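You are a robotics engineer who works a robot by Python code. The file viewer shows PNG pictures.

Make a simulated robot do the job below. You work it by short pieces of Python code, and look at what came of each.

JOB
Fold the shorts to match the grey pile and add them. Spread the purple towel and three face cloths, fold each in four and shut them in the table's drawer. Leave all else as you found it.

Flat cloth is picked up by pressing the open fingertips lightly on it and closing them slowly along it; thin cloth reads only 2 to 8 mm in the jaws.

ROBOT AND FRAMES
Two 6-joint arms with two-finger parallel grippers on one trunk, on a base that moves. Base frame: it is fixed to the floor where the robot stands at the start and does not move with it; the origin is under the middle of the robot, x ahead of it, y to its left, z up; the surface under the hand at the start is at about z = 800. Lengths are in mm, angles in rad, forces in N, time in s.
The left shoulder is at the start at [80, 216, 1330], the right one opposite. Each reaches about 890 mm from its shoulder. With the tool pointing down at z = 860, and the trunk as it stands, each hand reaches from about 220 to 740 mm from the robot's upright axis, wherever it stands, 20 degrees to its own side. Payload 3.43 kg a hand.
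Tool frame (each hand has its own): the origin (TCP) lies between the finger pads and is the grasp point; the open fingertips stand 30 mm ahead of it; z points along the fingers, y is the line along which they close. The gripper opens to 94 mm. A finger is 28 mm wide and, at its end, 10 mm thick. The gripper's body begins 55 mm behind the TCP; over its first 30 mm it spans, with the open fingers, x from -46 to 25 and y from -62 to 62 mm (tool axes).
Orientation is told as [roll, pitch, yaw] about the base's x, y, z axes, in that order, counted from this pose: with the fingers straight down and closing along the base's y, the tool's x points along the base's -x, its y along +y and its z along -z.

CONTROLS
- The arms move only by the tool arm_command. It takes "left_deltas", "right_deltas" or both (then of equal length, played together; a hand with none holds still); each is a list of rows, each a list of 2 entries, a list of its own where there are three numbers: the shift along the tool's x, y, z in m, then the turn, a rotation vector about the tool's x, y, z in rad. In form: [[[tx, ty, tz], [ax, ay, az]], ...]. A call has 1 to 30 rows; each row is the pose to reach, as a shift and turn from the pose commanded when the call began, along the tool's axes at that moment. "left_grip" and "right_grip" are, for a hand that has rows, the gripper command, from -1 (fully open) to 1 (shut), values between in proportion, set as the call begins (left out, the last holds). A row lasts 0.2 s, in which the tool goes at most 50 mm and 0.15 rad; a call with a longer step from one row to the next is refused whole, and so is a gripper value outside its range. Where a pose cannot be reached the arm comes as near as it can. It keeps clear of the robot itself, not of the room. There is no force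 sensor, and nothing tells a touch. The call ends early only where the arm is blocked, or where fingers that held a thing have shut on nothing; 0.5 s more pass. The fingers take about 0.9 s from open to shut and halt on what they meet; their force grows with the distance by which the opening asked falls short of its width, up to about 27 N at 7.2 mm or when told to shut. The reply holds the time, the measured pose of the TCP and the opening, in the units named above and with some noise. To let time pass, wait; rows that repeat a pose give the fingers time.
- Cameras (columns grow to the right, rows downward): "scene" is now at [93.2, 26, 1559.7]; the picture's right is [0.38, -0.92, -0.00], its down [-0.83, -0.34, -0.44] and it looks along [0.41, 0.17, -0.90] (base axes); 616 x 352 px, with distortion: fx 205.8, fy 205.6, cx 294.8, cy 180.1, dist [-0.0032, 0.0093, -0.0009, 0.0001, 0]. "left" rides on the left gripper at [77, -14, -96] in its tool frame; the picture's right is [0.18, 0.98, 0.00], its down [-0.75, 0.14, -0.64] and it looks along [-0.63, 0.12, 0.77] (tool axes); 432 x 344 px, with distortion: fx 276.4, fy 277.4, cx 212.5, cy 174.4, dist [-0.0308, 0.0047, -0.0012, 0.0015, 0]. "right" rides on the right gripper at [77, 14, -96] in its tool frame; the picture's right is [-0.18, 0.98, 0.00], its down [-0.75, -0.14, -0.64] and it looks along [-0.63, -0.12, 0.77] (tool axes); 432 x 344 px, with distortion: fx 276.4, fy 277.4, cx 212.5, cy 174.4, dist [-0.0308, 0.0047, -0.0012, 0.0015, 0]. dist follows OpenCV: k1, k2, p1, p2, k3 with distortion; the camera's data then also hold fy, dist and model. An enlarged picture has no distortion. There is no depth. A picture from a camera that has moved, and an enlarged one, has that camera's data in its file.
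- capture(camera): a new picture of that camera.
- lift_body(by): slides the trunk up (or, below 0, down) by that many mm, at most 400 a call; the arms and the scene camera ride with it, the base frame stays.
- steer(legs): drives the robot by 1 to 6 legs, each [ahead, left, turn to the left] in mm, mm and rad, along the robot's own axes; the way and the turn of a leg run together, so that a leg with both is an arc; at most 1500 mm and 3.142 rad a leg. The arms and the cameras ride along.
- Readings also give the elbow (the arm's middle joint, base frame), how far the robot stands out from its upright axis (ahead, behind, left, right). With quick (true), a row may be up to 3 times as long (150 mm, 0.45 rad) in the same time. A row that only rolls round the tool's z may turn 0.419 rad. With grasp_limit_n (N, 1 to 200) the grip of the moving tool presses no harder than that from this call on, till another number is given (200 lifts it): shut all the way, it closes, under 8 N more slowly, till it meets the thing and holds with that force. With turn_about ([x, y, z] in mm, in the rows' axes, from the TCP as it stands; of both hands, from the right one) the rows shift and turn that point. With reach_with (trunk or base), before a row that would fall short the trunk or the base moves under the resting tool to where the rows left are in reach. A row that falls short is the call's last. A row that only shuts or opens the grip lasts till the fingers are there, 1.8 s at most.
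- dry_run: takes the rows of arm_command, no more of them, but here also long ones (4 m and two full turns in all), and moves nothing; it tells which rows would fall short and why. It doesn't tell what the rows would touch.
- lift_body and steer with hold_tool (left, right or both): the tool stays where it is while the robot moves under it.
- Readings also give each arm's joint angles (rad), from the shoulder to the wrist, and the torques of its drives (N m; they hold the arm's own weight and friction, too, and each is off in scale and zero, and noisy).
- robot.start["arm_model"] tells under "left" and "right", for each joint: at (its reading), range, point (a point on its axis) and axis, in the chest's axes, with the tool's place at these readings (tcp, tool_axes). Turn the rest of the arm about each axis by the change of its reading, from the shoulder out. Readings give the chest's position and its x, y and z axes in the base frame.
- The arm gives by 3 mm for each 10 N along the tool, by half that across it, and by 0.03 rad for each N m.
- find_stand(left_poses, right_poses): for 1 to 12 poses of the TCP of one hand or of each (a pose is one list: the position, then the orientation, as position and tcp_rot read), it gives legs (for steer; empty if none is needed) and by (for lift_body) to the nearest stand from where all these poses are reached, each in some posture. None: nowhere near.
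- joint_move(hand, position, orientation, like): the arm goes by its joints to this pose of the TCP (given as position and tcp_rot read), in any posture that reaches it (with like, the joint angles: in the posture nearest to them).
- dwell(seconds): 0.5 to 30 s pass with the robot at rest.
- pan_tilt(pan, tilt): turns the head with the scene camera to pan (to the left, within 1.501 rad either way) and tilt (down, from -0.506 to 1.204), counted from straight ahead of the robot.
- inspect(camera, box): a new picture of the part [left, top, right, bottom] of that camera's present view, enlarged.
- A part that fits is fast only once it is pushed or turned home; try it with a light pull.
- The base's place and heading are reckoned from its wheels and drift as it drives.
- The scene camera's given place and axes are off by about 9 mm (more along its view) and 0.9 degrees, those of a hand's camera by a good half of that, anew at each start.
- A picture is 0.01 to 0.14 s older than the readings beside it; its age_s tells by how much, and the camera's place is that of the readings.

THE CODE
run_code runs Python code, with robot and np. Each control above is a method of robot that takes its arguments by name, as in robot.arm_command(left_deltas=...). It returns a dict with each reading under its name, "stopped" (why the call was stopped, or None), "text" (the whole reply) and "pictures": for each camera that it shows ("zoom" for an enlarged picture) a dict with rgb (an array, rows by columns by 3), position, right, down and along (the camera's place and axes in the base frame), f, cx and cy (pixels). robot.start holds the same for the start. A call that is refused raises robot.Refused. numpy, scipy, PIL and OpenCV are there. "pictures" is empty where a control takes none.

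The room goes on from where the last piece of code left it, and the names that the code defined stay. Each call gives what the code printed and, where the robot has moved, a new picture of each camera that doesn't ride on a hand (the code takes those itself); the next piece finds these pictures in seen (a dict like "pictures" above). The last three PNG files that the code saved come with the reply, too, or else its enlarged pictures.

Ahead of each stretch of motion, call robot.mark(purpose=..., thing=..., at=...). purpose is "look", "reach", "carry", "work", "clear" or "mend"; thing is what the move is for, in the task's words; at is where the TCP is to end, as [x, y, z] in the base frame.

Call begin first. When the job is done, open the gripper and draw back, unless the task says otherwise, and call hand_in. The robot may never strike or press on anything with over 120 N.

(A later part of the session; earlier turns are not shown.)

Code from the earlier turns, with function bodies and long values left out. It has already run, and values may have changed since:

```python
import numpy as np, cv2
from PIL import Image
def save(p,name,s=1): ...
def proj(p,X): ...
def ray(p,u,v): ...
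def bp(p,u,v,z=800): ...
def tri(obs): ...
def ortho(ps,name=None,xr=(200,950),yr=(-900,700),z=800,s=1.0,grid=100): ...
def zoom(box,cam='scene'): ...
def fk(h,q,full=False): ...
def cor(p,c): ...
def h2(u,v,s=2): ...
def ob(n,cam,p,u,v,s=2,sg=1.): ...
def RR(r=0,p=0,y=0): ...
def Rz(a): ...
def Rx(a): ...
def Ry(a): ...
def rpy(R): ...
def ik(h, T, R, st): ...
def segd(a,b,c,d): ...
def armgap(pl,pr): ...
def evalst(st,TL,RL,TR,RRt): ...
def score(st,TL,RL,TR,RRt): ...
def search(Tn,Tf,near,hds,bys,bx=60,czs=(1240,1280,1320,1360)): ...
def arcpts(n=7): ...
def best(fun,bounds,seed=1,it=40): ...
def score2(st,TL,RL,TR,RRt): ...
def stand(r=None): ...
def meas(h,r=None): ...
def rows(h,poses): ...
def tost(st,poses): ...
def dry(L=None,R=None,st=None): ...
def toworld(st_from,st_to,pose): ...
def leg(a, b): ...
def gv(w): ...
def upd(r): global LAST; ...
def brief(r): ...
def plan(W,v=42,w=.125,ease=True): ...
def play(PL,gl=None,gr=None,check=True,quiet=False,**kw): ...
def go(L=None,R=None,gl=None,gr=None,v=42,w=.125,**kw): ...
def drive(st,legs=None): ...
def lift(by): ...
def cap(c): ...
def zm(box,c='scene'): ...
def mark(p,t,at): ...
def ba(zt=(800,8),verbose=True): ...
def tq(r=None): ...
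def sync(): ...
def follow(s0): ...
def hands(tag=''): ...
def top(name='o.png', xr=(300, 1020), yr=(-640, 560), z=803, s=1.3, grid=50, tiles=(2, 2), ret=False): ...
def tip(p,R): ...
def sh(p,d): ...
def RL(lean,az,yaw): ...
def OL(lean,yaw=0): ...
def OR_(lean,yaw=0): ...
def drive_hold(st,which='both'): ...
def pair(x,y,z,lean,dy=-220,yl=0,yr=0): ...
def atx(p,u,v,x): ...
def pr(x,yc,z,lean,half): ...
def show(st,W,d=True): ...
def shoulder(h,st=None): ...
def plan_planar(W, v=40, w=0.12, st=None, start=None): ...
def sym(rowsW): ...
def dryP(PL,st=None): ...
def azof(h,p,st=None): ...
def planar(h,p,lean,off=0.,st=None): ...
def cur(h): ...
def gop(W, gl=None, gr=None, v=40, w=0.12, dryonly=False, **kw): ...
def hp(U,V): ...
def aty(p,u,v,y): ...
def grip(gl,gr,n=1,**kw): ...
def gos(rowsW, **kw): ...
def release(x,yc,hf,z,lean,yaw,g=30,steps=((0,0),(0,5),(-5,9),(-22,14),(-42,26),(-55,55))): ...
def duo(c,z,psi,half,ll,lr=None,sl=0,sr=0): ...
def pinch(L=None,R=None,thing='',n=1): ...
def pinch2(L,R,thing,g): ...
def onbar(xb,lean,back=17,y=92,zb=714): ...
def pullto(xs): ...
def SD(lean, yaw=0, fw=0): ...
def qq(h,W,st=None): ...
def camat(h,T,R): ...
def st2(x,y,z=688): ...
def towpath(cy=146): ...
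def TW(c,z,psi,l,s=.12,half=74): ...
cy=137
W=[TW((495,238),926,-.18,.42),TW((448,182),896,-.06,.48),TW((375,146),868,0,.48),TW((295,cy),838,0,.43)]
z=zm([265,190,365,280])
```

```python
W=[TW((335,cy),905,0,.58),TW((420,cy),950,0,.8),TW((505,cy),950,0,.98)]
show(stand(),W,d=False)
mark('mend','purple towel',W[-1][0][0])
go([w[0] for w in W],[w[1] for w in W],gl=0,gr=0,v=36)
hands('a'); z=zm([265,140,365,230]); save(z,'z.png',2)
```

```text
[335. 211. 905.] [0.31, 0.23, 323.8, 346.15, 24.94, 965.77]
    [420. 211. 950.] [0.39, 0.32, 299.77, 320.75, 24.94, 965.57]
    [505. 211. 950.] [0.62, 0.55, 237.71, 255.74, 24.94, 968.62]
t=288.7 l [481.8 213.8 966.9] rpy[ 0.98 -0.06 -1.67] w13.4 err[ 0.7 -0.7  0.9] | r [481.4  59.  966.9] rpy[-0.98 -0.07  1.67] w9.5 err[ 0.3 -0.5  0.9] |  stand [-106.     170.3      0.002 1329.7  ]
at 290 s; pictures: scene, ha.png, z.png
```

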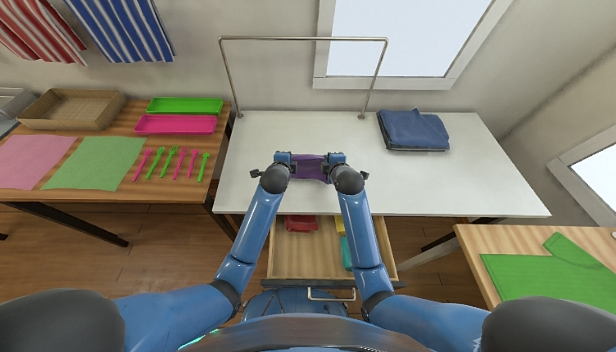

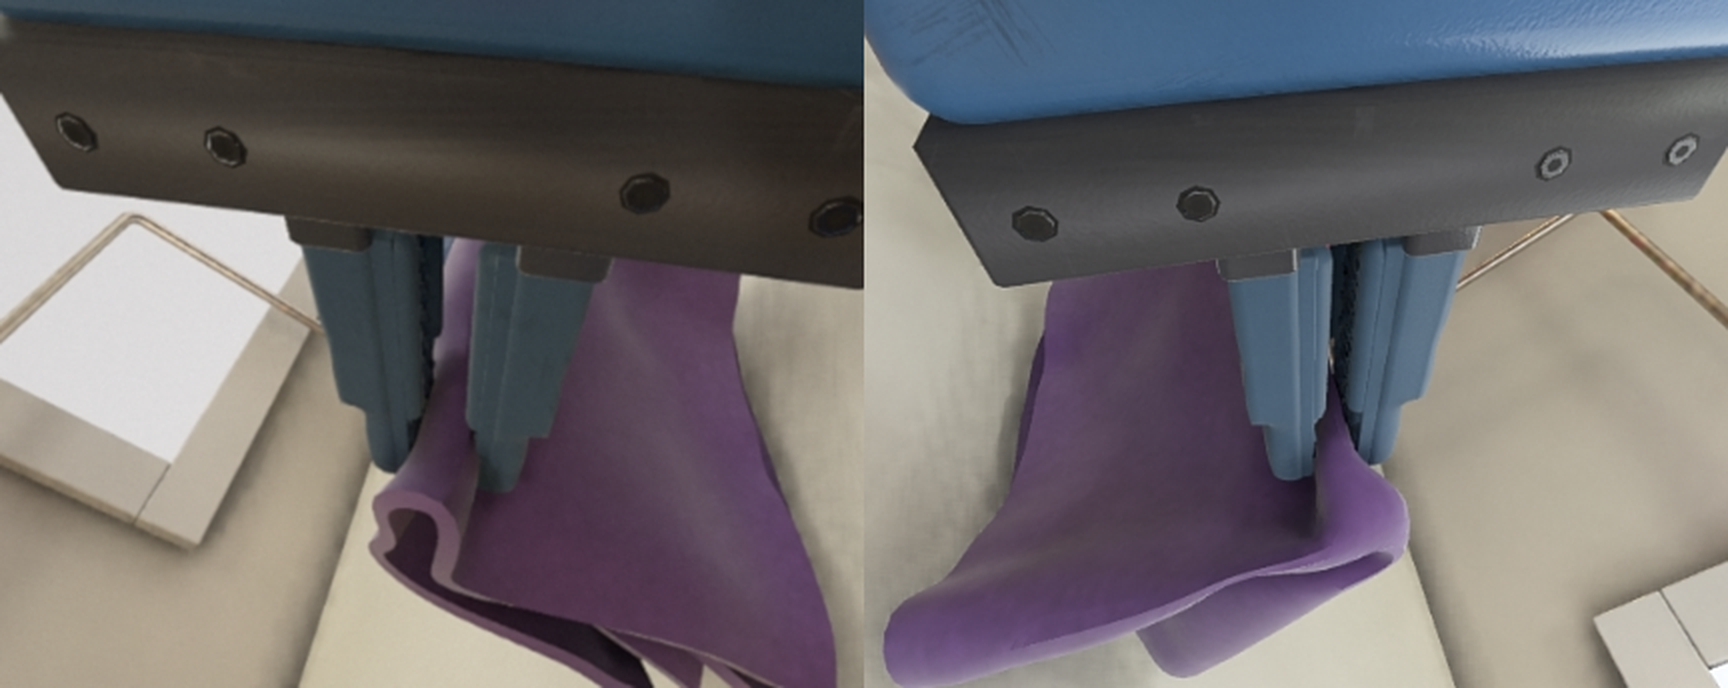

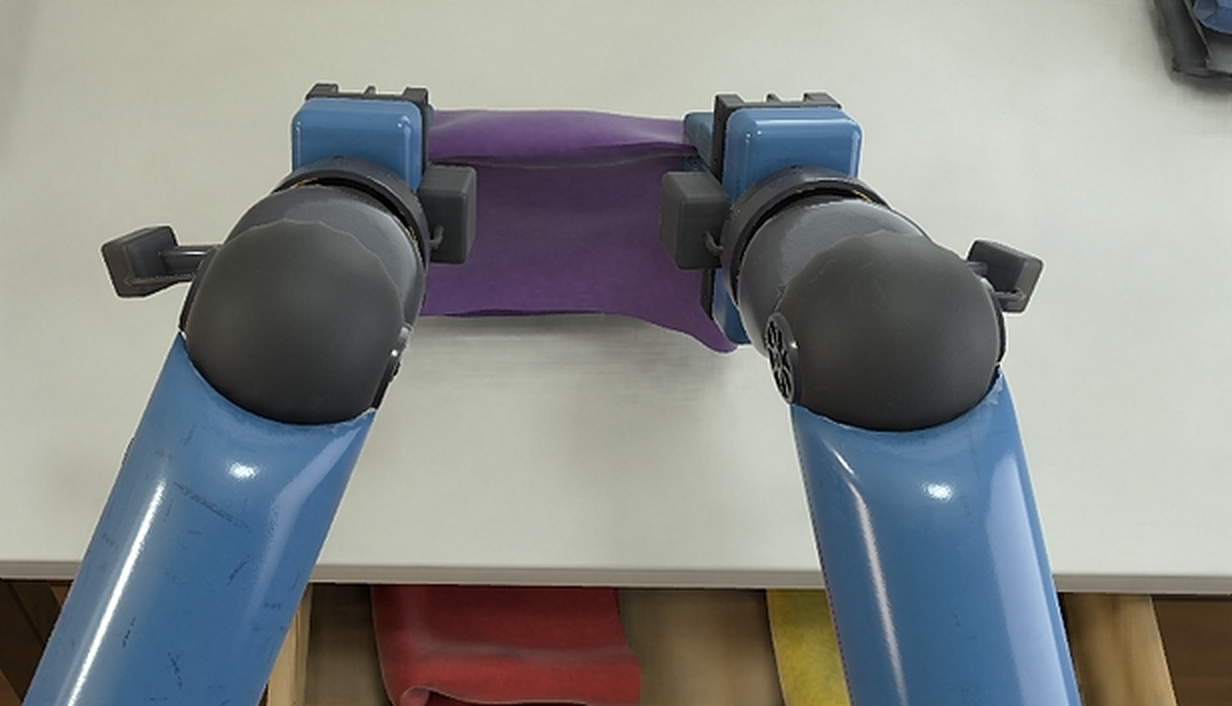

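```python
r=cap('right'); l=cap('left'); z=zm([265,140,365,230])
print(np.array(z['rgb']).shape)
print(tri([(r,*hp(890,655)),(z,728/2,352/2)]))
for U,V in ((890,655),(1180,676),(1015,480)):
    print(aty(r,*hp(U,V),25) if 'aty' in globals() else None)
print(aty(l,*hp(835,680),240))
```

```text
(353, 616, 3)
(array([466.33877394,  38.88629325, 830.42451902]), [array([ 4.1, -1.1]), array([-0.5, -1.6])])
[452.48895764  25.         867.76498142]
[519.04868531  25.         883.35782165]
[434.94552781  25.         931.9115351 ]
[475.35679544 240.         850.09859366]
at 293 s; pictures: 703_zoom.png
```

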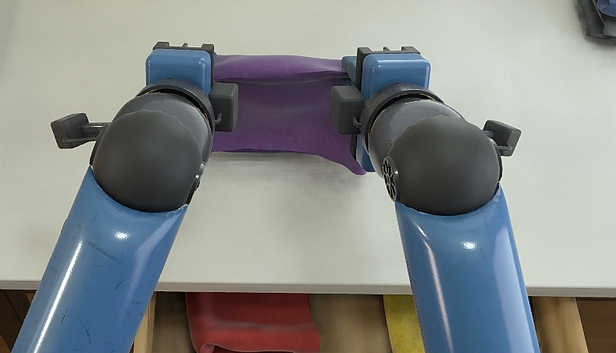

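```python
W=[TW((502,cy),926,0,.98),TW((488,cy),913,0,.98),TW((450,cy),911,0,.96),TW((405,cy),908,0,.9)]
go([w[0] for w in W],[w[1] for w in W],gl=0,gr=0,v=26)
hands('a'); z=zm([265,160,365,240]); save(z,'z.png',2)
```

```text
t=296.2 l [382.2 213.5 925.6] rpy[ 0.91 -0.07 -1.67] w13.4 err[-0.2 -1.  -0.3] | r [382.2  58.7 926.2] rpy[-0.91 -0.07  1.67] w9.5 err[-0.2 -0.8  0.3] |  stand [-106.2    170.3      0.002 1329.7  ]
at 296 s; pictures: scene, ha.png, z.png
```

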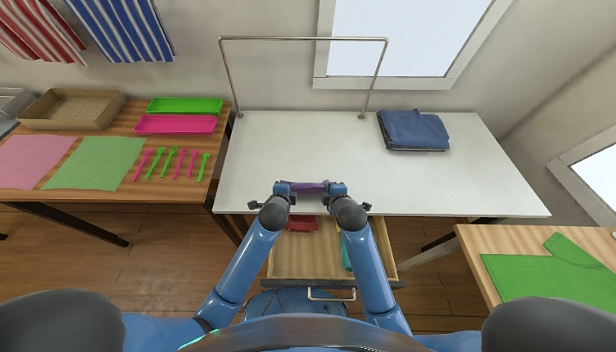

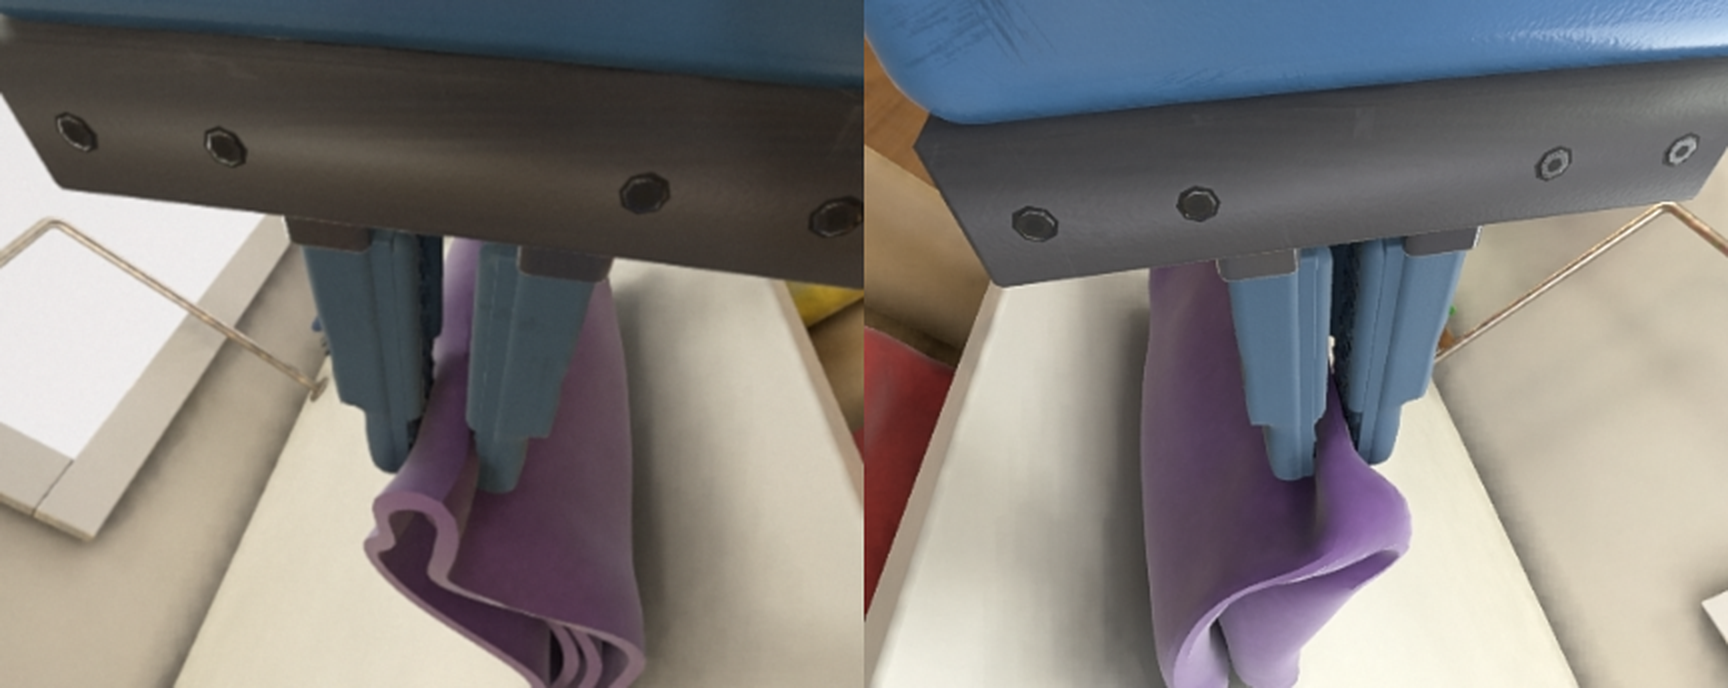

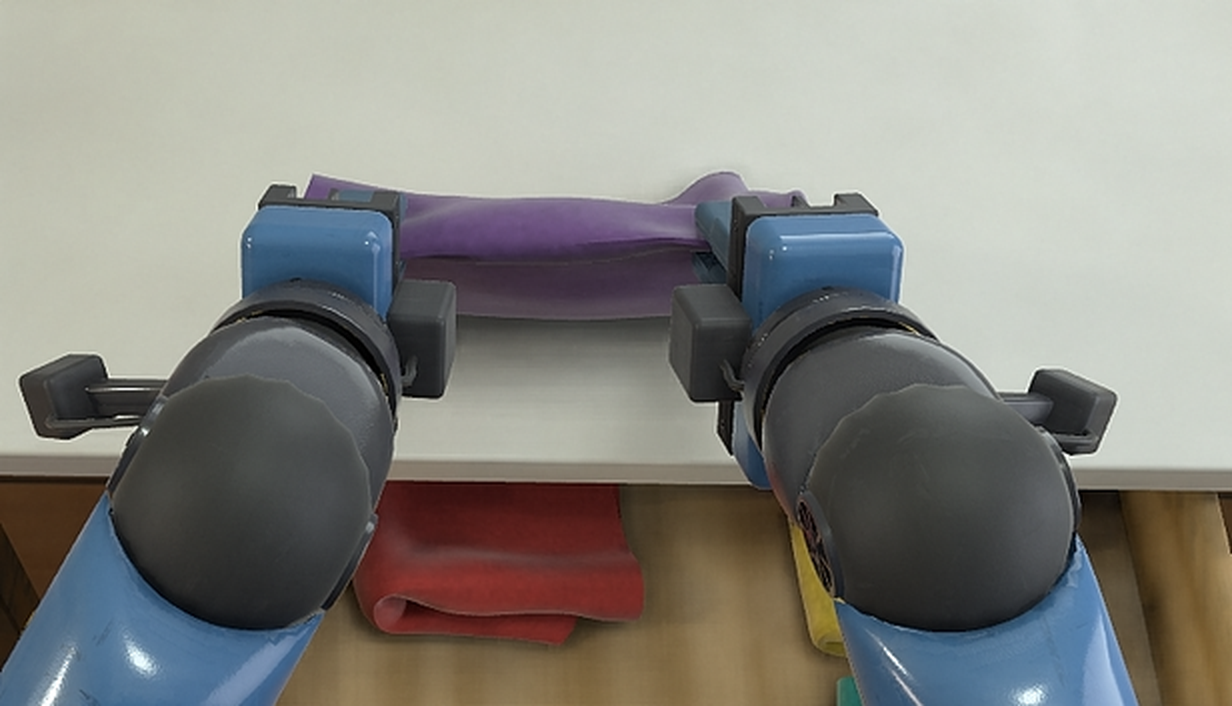

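```python
W=[TW((362,cy),886,0,.76),TW((320,cy),858,0,.6),TW((268,cy),822,0,.42)]
mark('carry','purple towel',TW((163,cy),702,0,.05)[0][0])
go([w[0] for w in W],[w[1] for w in W],gl=0,gr=0,v=30)
hands('a'); z=zm([265,190,365,280]); save(z,'z.png',2)
```

```text
t=298.1 l [256.  213.9 848.2] rpy[ 0.42 -0.11 -1.62] w13.9 err[-0.3 -0.6 -0.1] | r [256.2  58.6 848.5] rpy[-0.42 -0.11  1.62] w8.7 err[-0.1 -0.9  0.2] |  stand [-105.9    170.4      0.002 1329.6  ]
at 299 s; pictures: scene, ha.png, z.png
```

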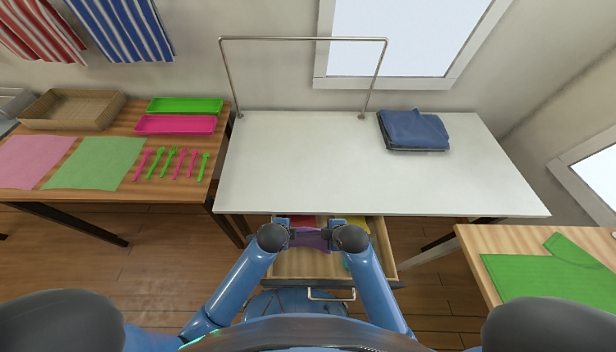

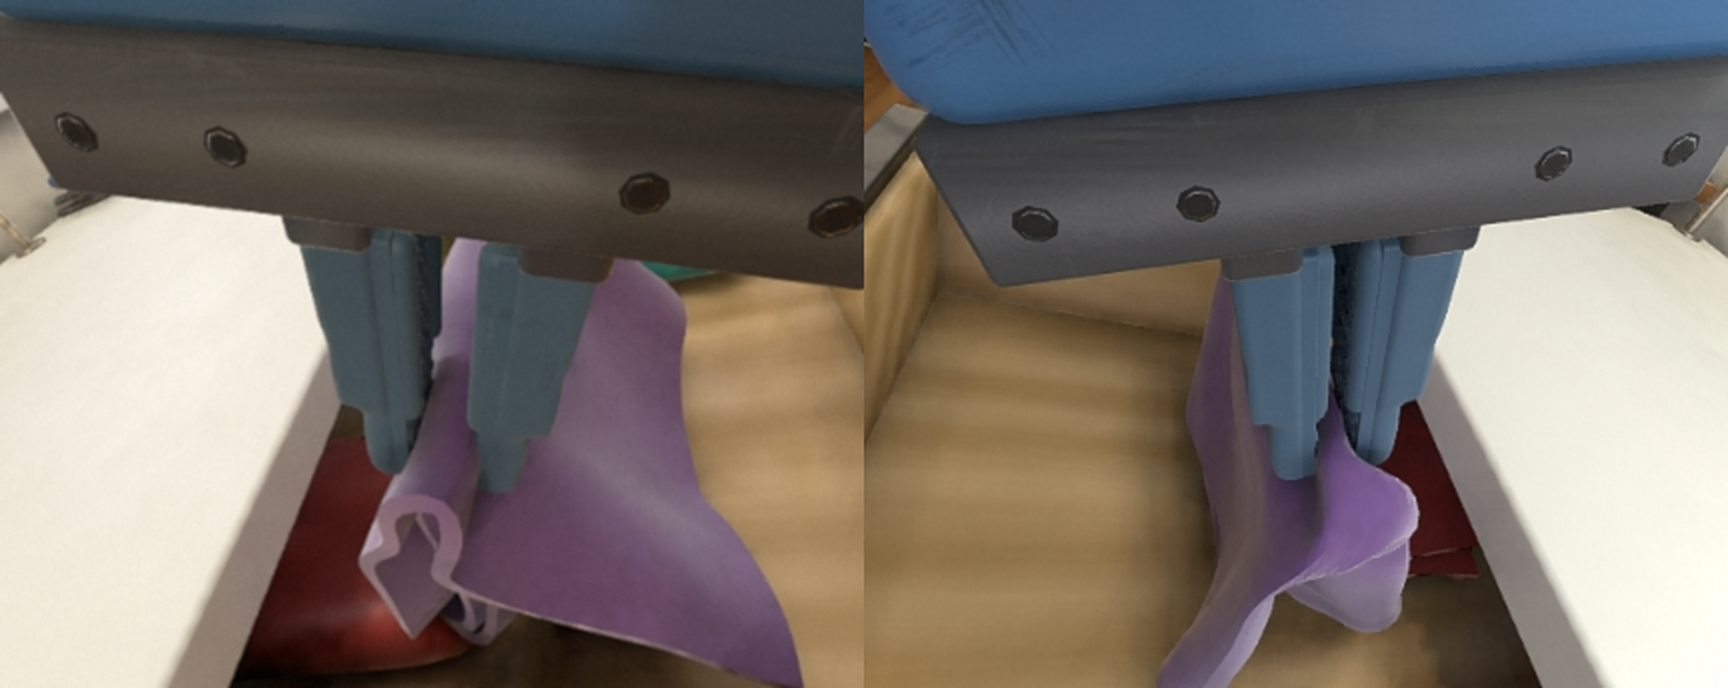

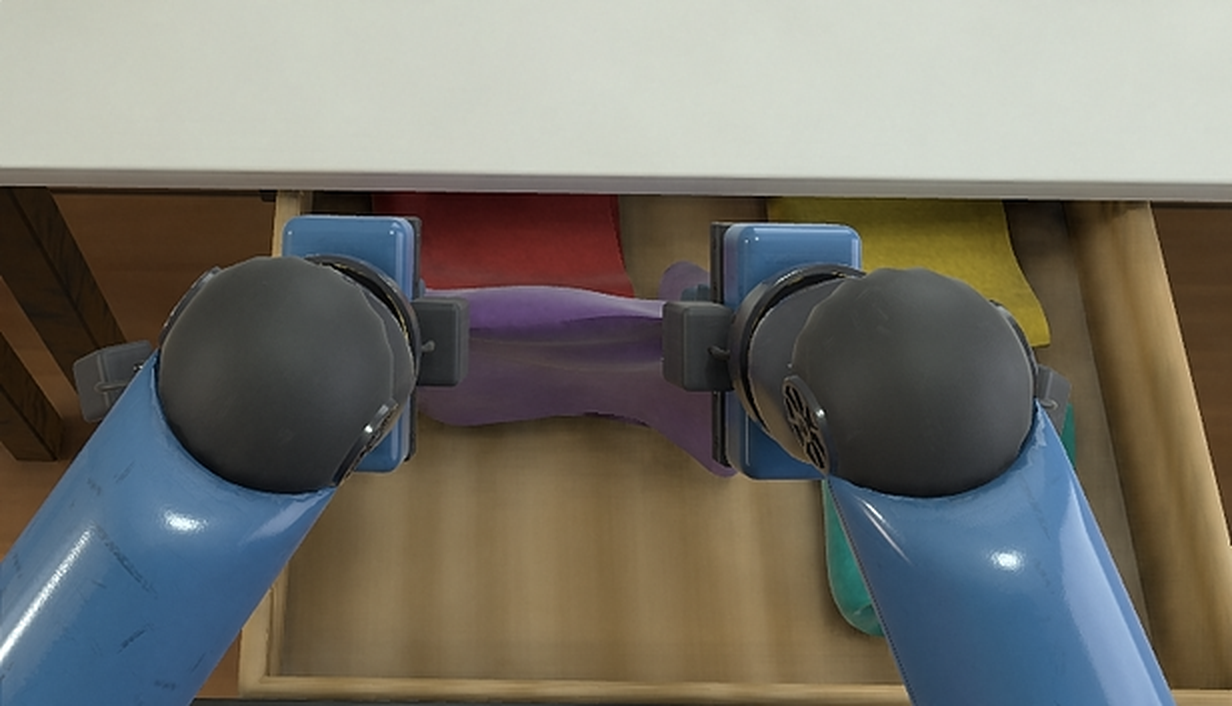

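```python
W=[TW((296,cy),812,0,.45),TW((298,cy),792,0,.48),TW((285,cy),786,0,.48),TW((255,cy),785,0,.46),TW((222,cy),781,0,.42)]
go([w[0] for w in W],[w[1] for w in W],gl=0,gr=0,v=24)
hands('a'); z=zm([265,200,365,290]); save(z,'z.png',2)
```

```text
t=303.4 l [210.6 213.3 807. ] rpy[ 0.43 -0.1  -1.62] w13.9 err[ 0.3 -1.2 -0.3] | r [210.   58.3 807.1] rpy[-0.42 -0.11  1.62] w8.7 err[-0.3 -1.2 -0.2] |  stand [-105.9    170.2      0.002 1329.7  ]
at 304 s; pictures: scene, ha.png, z.png
```

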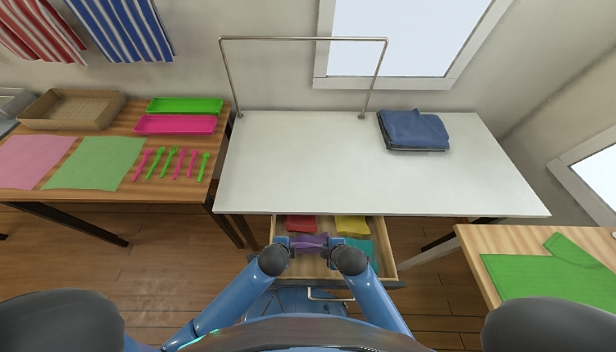

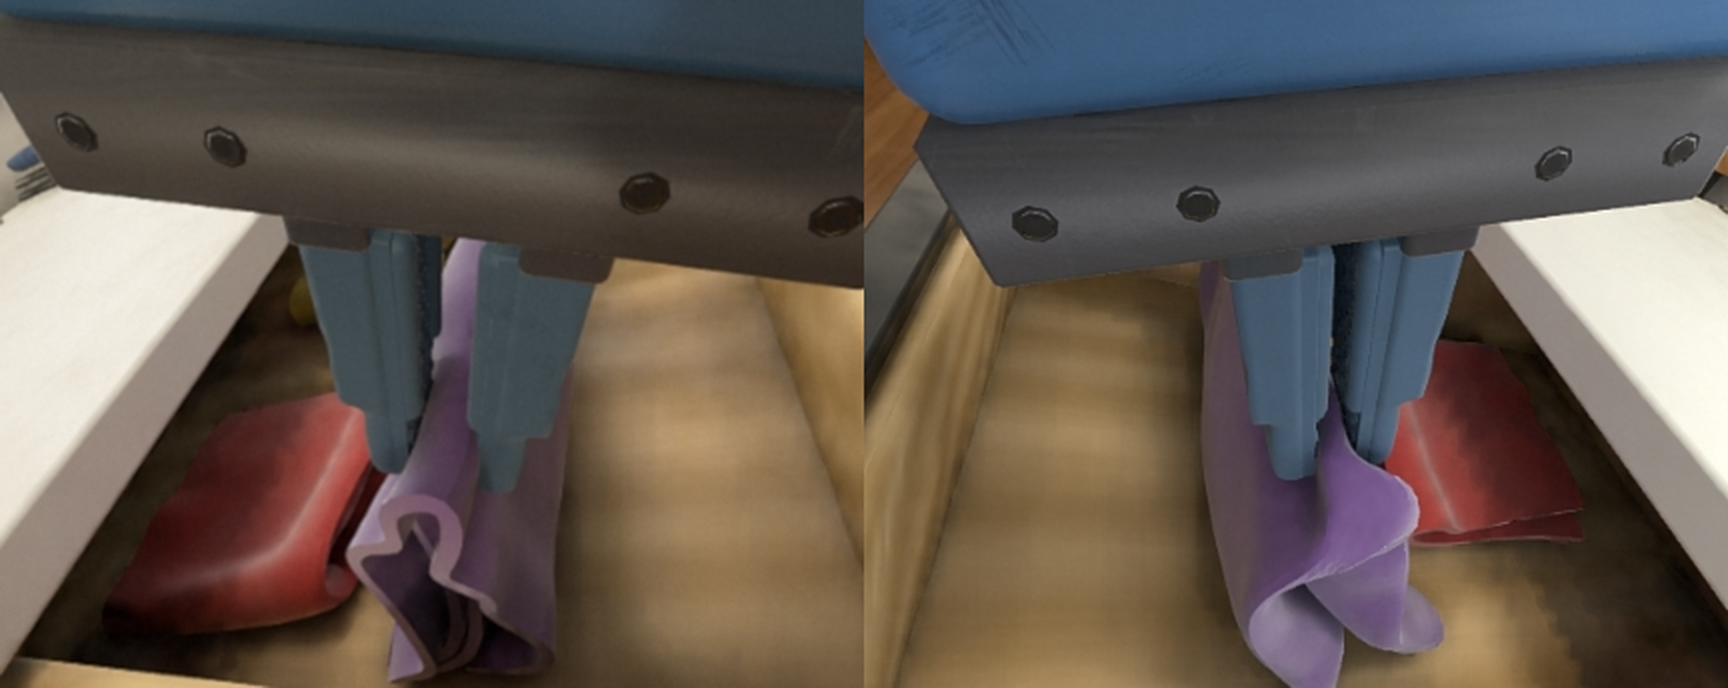

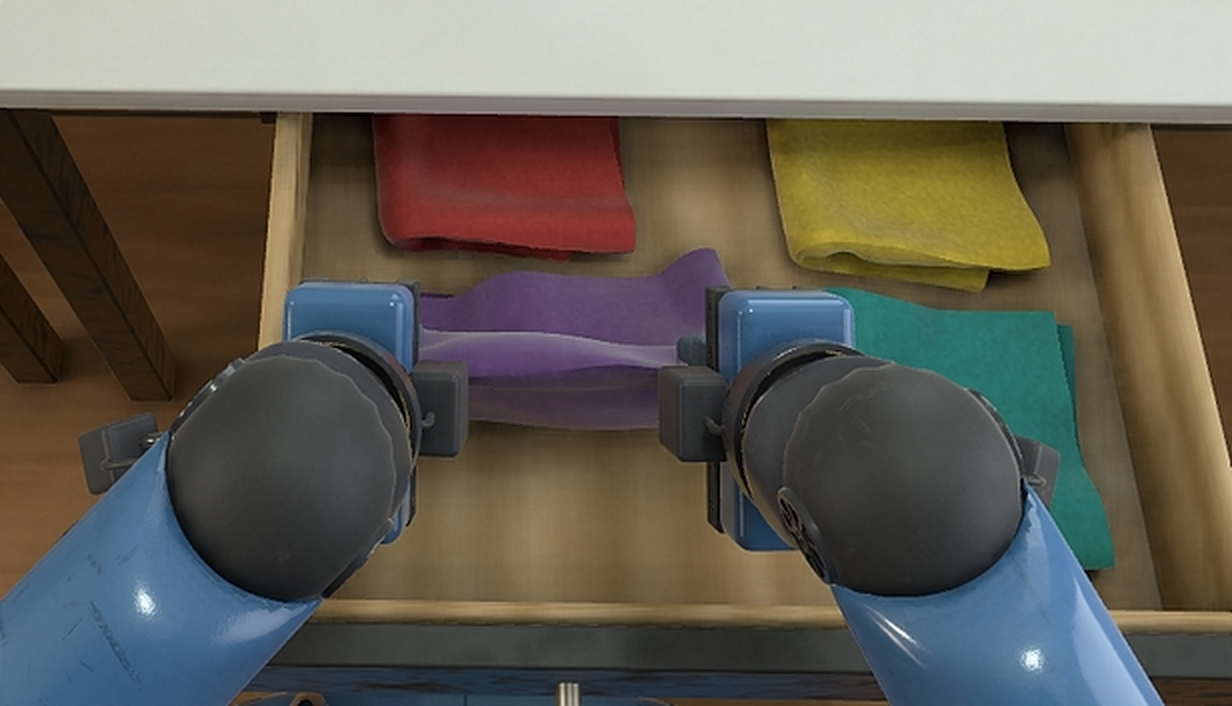

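```python
W=[TW((196,cy),762,0,.35),TW((174,cy),733,0,.21),TW((162,cy),704,0,.07)]
go([w[0] for w in W],[w[1] for w in W],gl=0,gr=0,v=24)
tq()
hands('a'); z=zm([265,200,365,290]); save(z,'z.png',2)
```

```text
t=305.4 l [160.  213.2 732.8] rpy[ 0.07 -0.12 -1.58] w11.3 err[ 0.  -1.3  0.1] | r [159.7  58.8 733.2] rpy[-0.07 -0.12  1.58] w8.3 err[-0.3 -0.7  0.5] |  stand [-106.2    170.3      0.002 1329.7  ] 
tq L [0.2, 3.05, -0.25, 7.28, 0.05, -0.19, 0.01] R [1.21, -0.07, 0.13, 6.76, -0.08, 0.11, -0.16]
at 305 s; pictures: scene, ha.png, z.png
```

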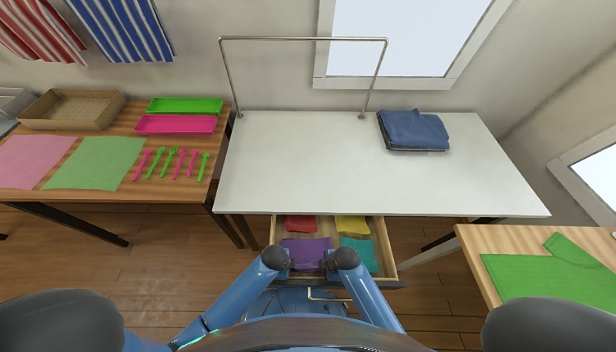

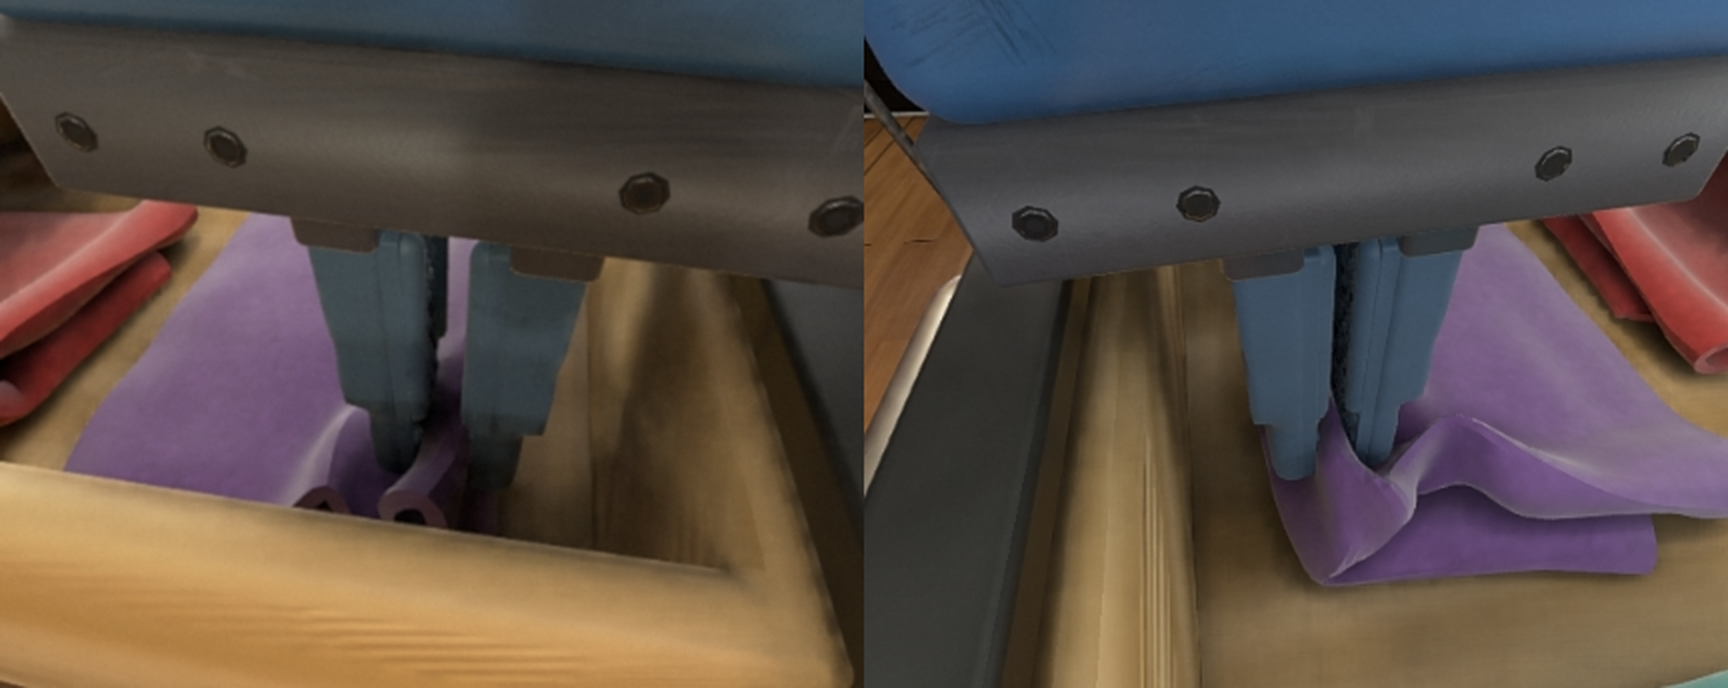

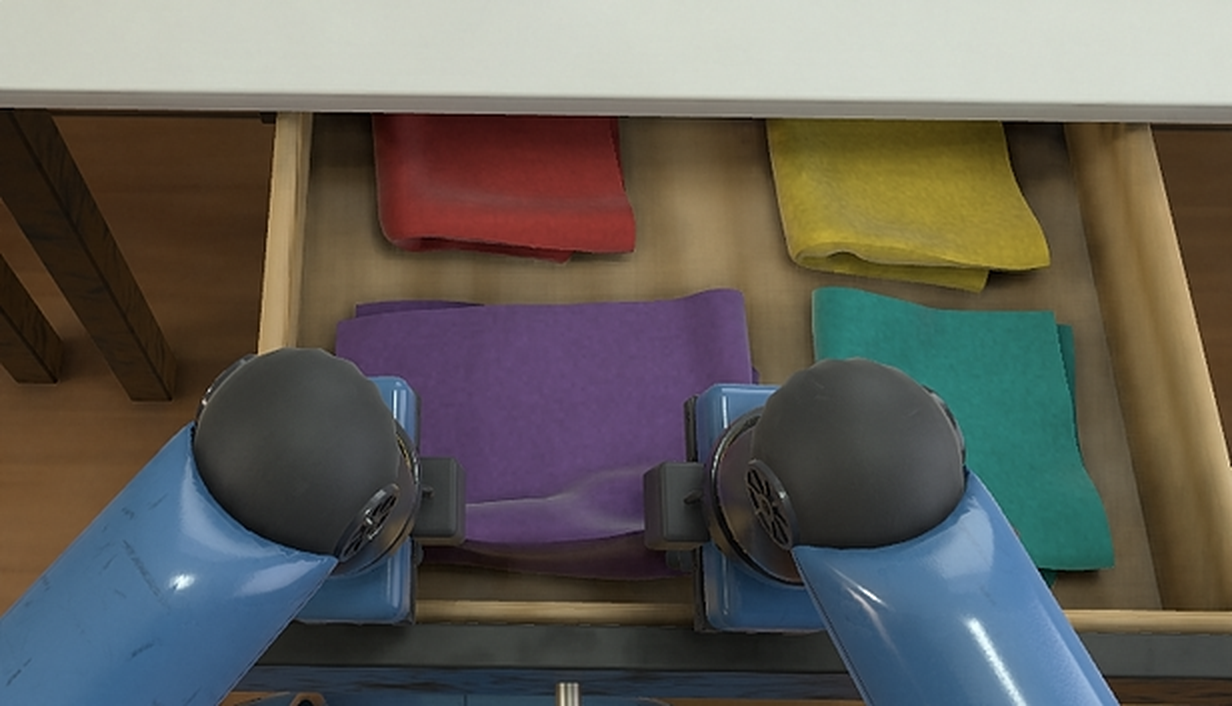

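```python
W=[TW((163,cy),735,0,.08),TW((168,cy),790,0,.15,half=84)]
mark('clear','purple towel',W[-1][0][0])
grip(24,24,n=1)
go([w[0] for w in W],[w[1] for w in W],gl=24,gr=24,v=30)
hands('a'); z=zm([265,200,365,290]); save(z,'z.png',2)
```

```text
t=310.6 l [160.  213.8 732.9] rpy[ 0.07 -0.12 -1.58] w24.1 err[ 0.  -0.7  0.2] | r [159.7  58.8 733. ] rpy[-0.07 -0.12  1.58] w24.2 err[-0.3 -0.7  0.3] |  stand [-106.3    170.3      0.002 1329.7  ] 
t=311.9 l [163.2 224.2 818.1] rpy[ 0.15 -0.12 -1.59] w24.1 err[-0.5 -0.3 -0.4] | r [163.3  48.6 819.2] rpy[-0.15 -0.12  1.59] w24.2 err[-0.4 -0.9  0.7] |  stand [-106.3    170.3      0.002 1329.6  ]
at 312 s; pictures: scene, ha.png, z.png
```

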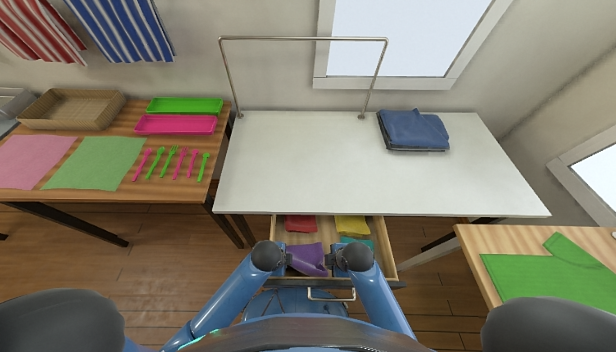

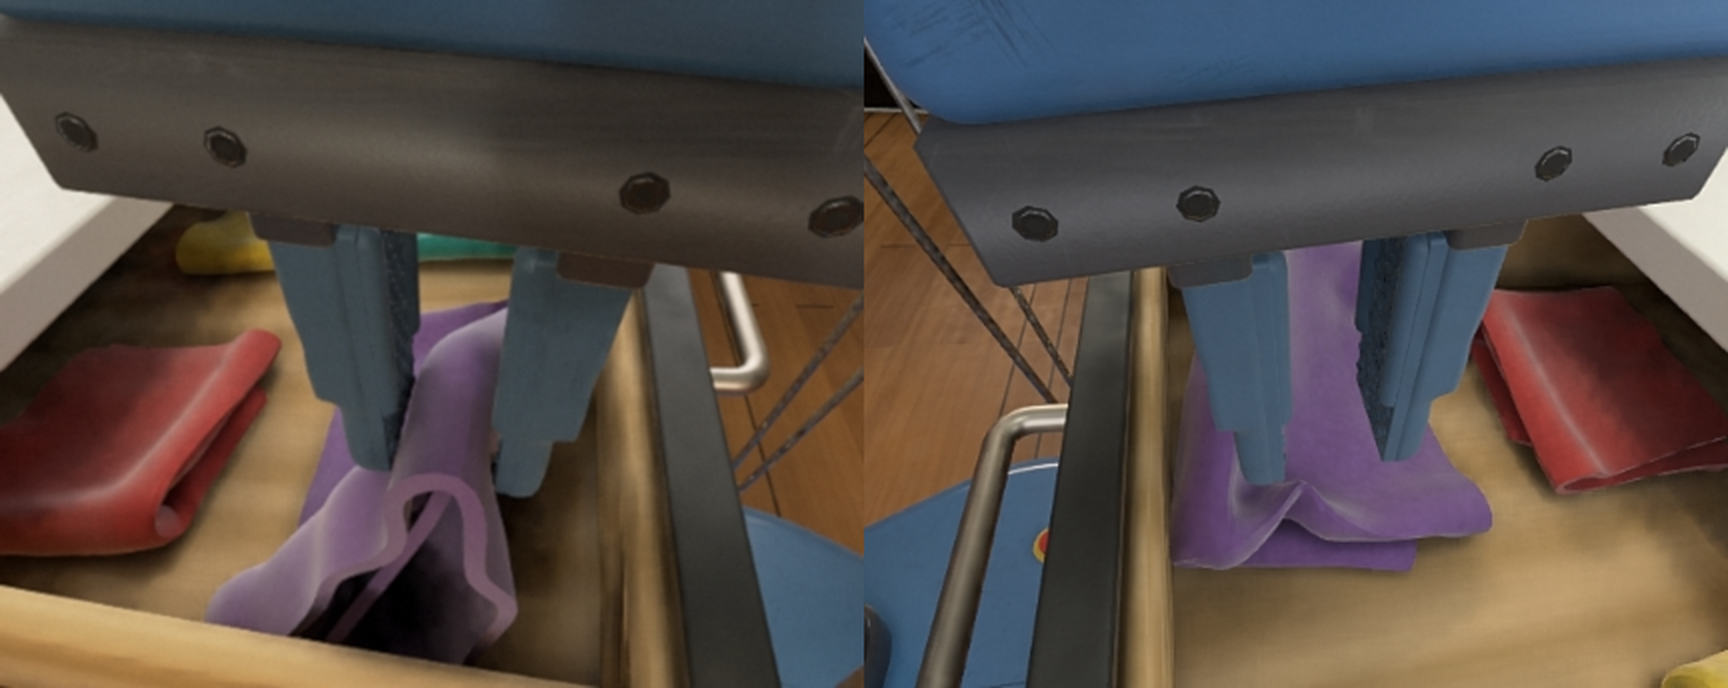

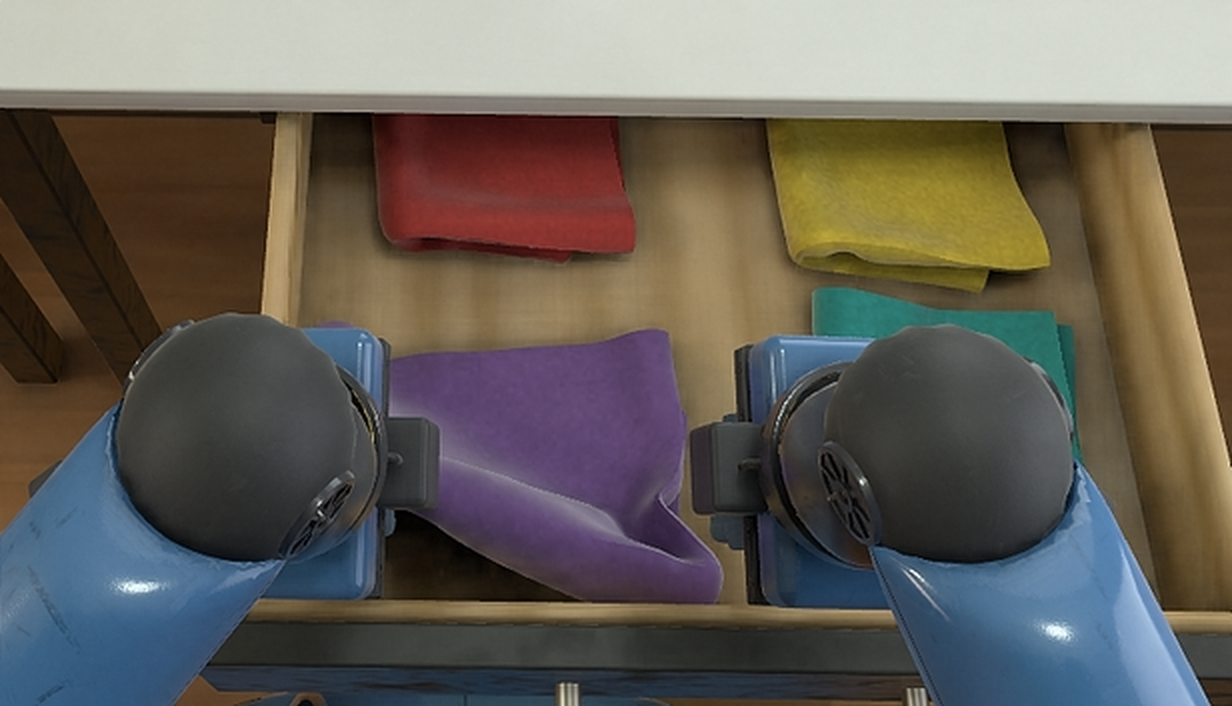

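```python
z=zm([285,232,335,285]); save(z,'z.png',2)
r=cap('right'); l=cap('left')
zr=zm([60,40,330,260],'right'); im=np.array(zr['rgb'])[::-1,::-1]; Image.fromarray(im.astype(np.uint8)).resize((im.shape[1]*3,im.shape[0]*3),Image.LANCZOS).save('z2.png')
top('o.png',xr=(80,360),yr=(-60,320),z=690,s=3,tiles=(1,1))
```

```text
at 312 s; pictures: z.png, z2.png, o.png
```

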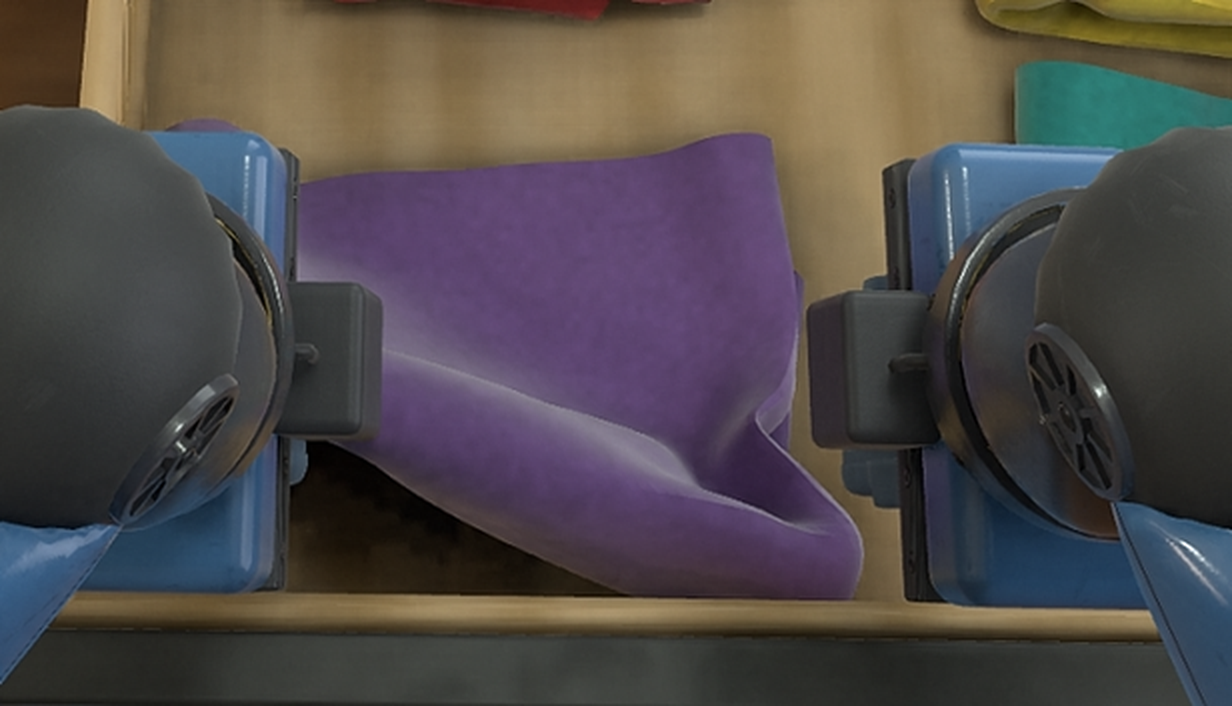

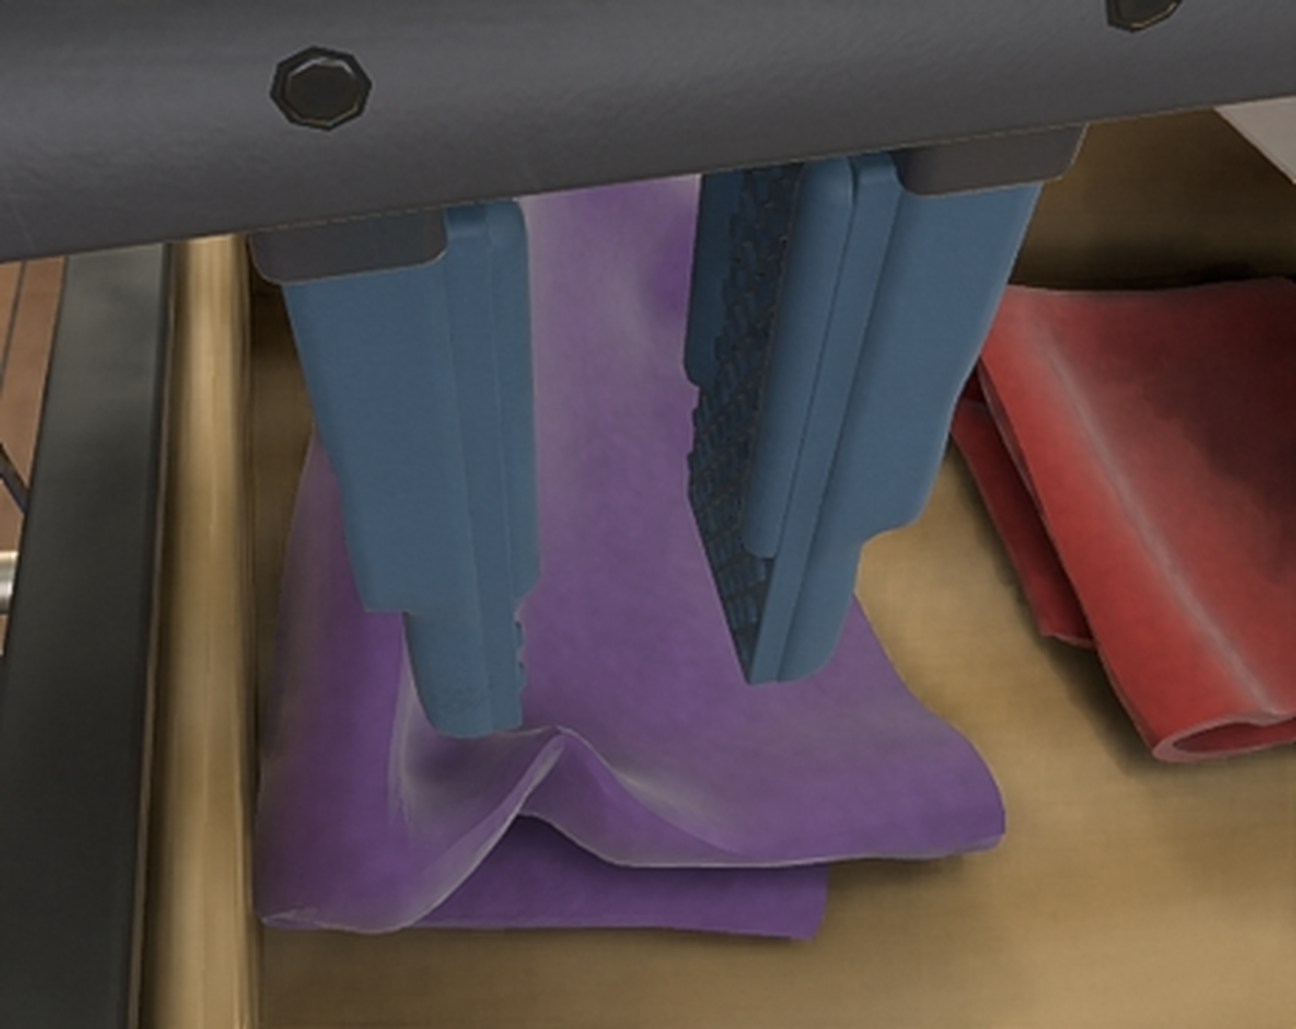

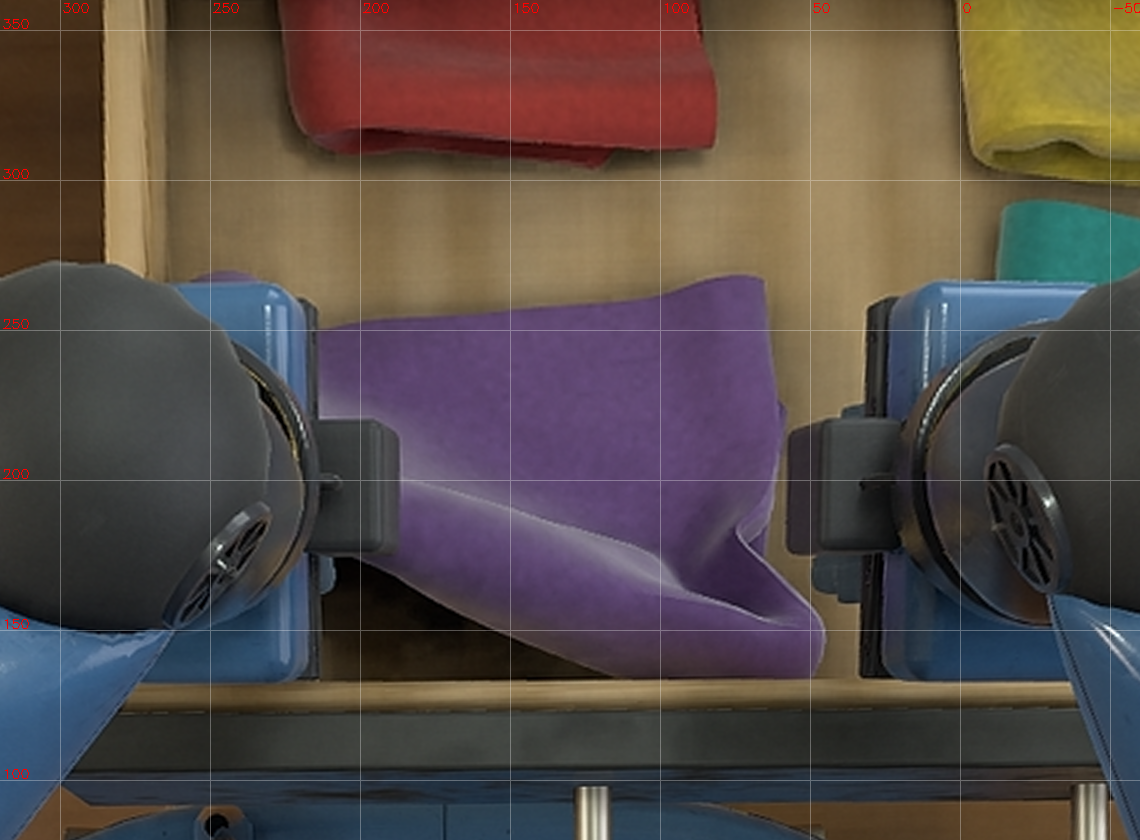

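```python
a=TW((161,cy+7),750,0,.1)[0]; b=TW((161,cy+4),705,0,.03)[0]
mark('mend','purple towel',b[0])
go([a,b],None,gl=24,v=22)
hands('a'); z=zm([285,232,335,285]); save(z,'z.png',2)
```

```text
t=313.4 l [159.8 217.7 733.8] rpy[ 0.03 -0.12 -1.58] w24.1 err[-0.3 -0.8  0. ] | r [163.4  48.8 818.9] rpy[-0.15 -0.12  1.59] w24.2 err[-0.3 -0.7  0.4] |  stand [-106.4    170.3      0.002 1329.7  ]
at 313 s; pictures: scene, ha.png, z.png
```

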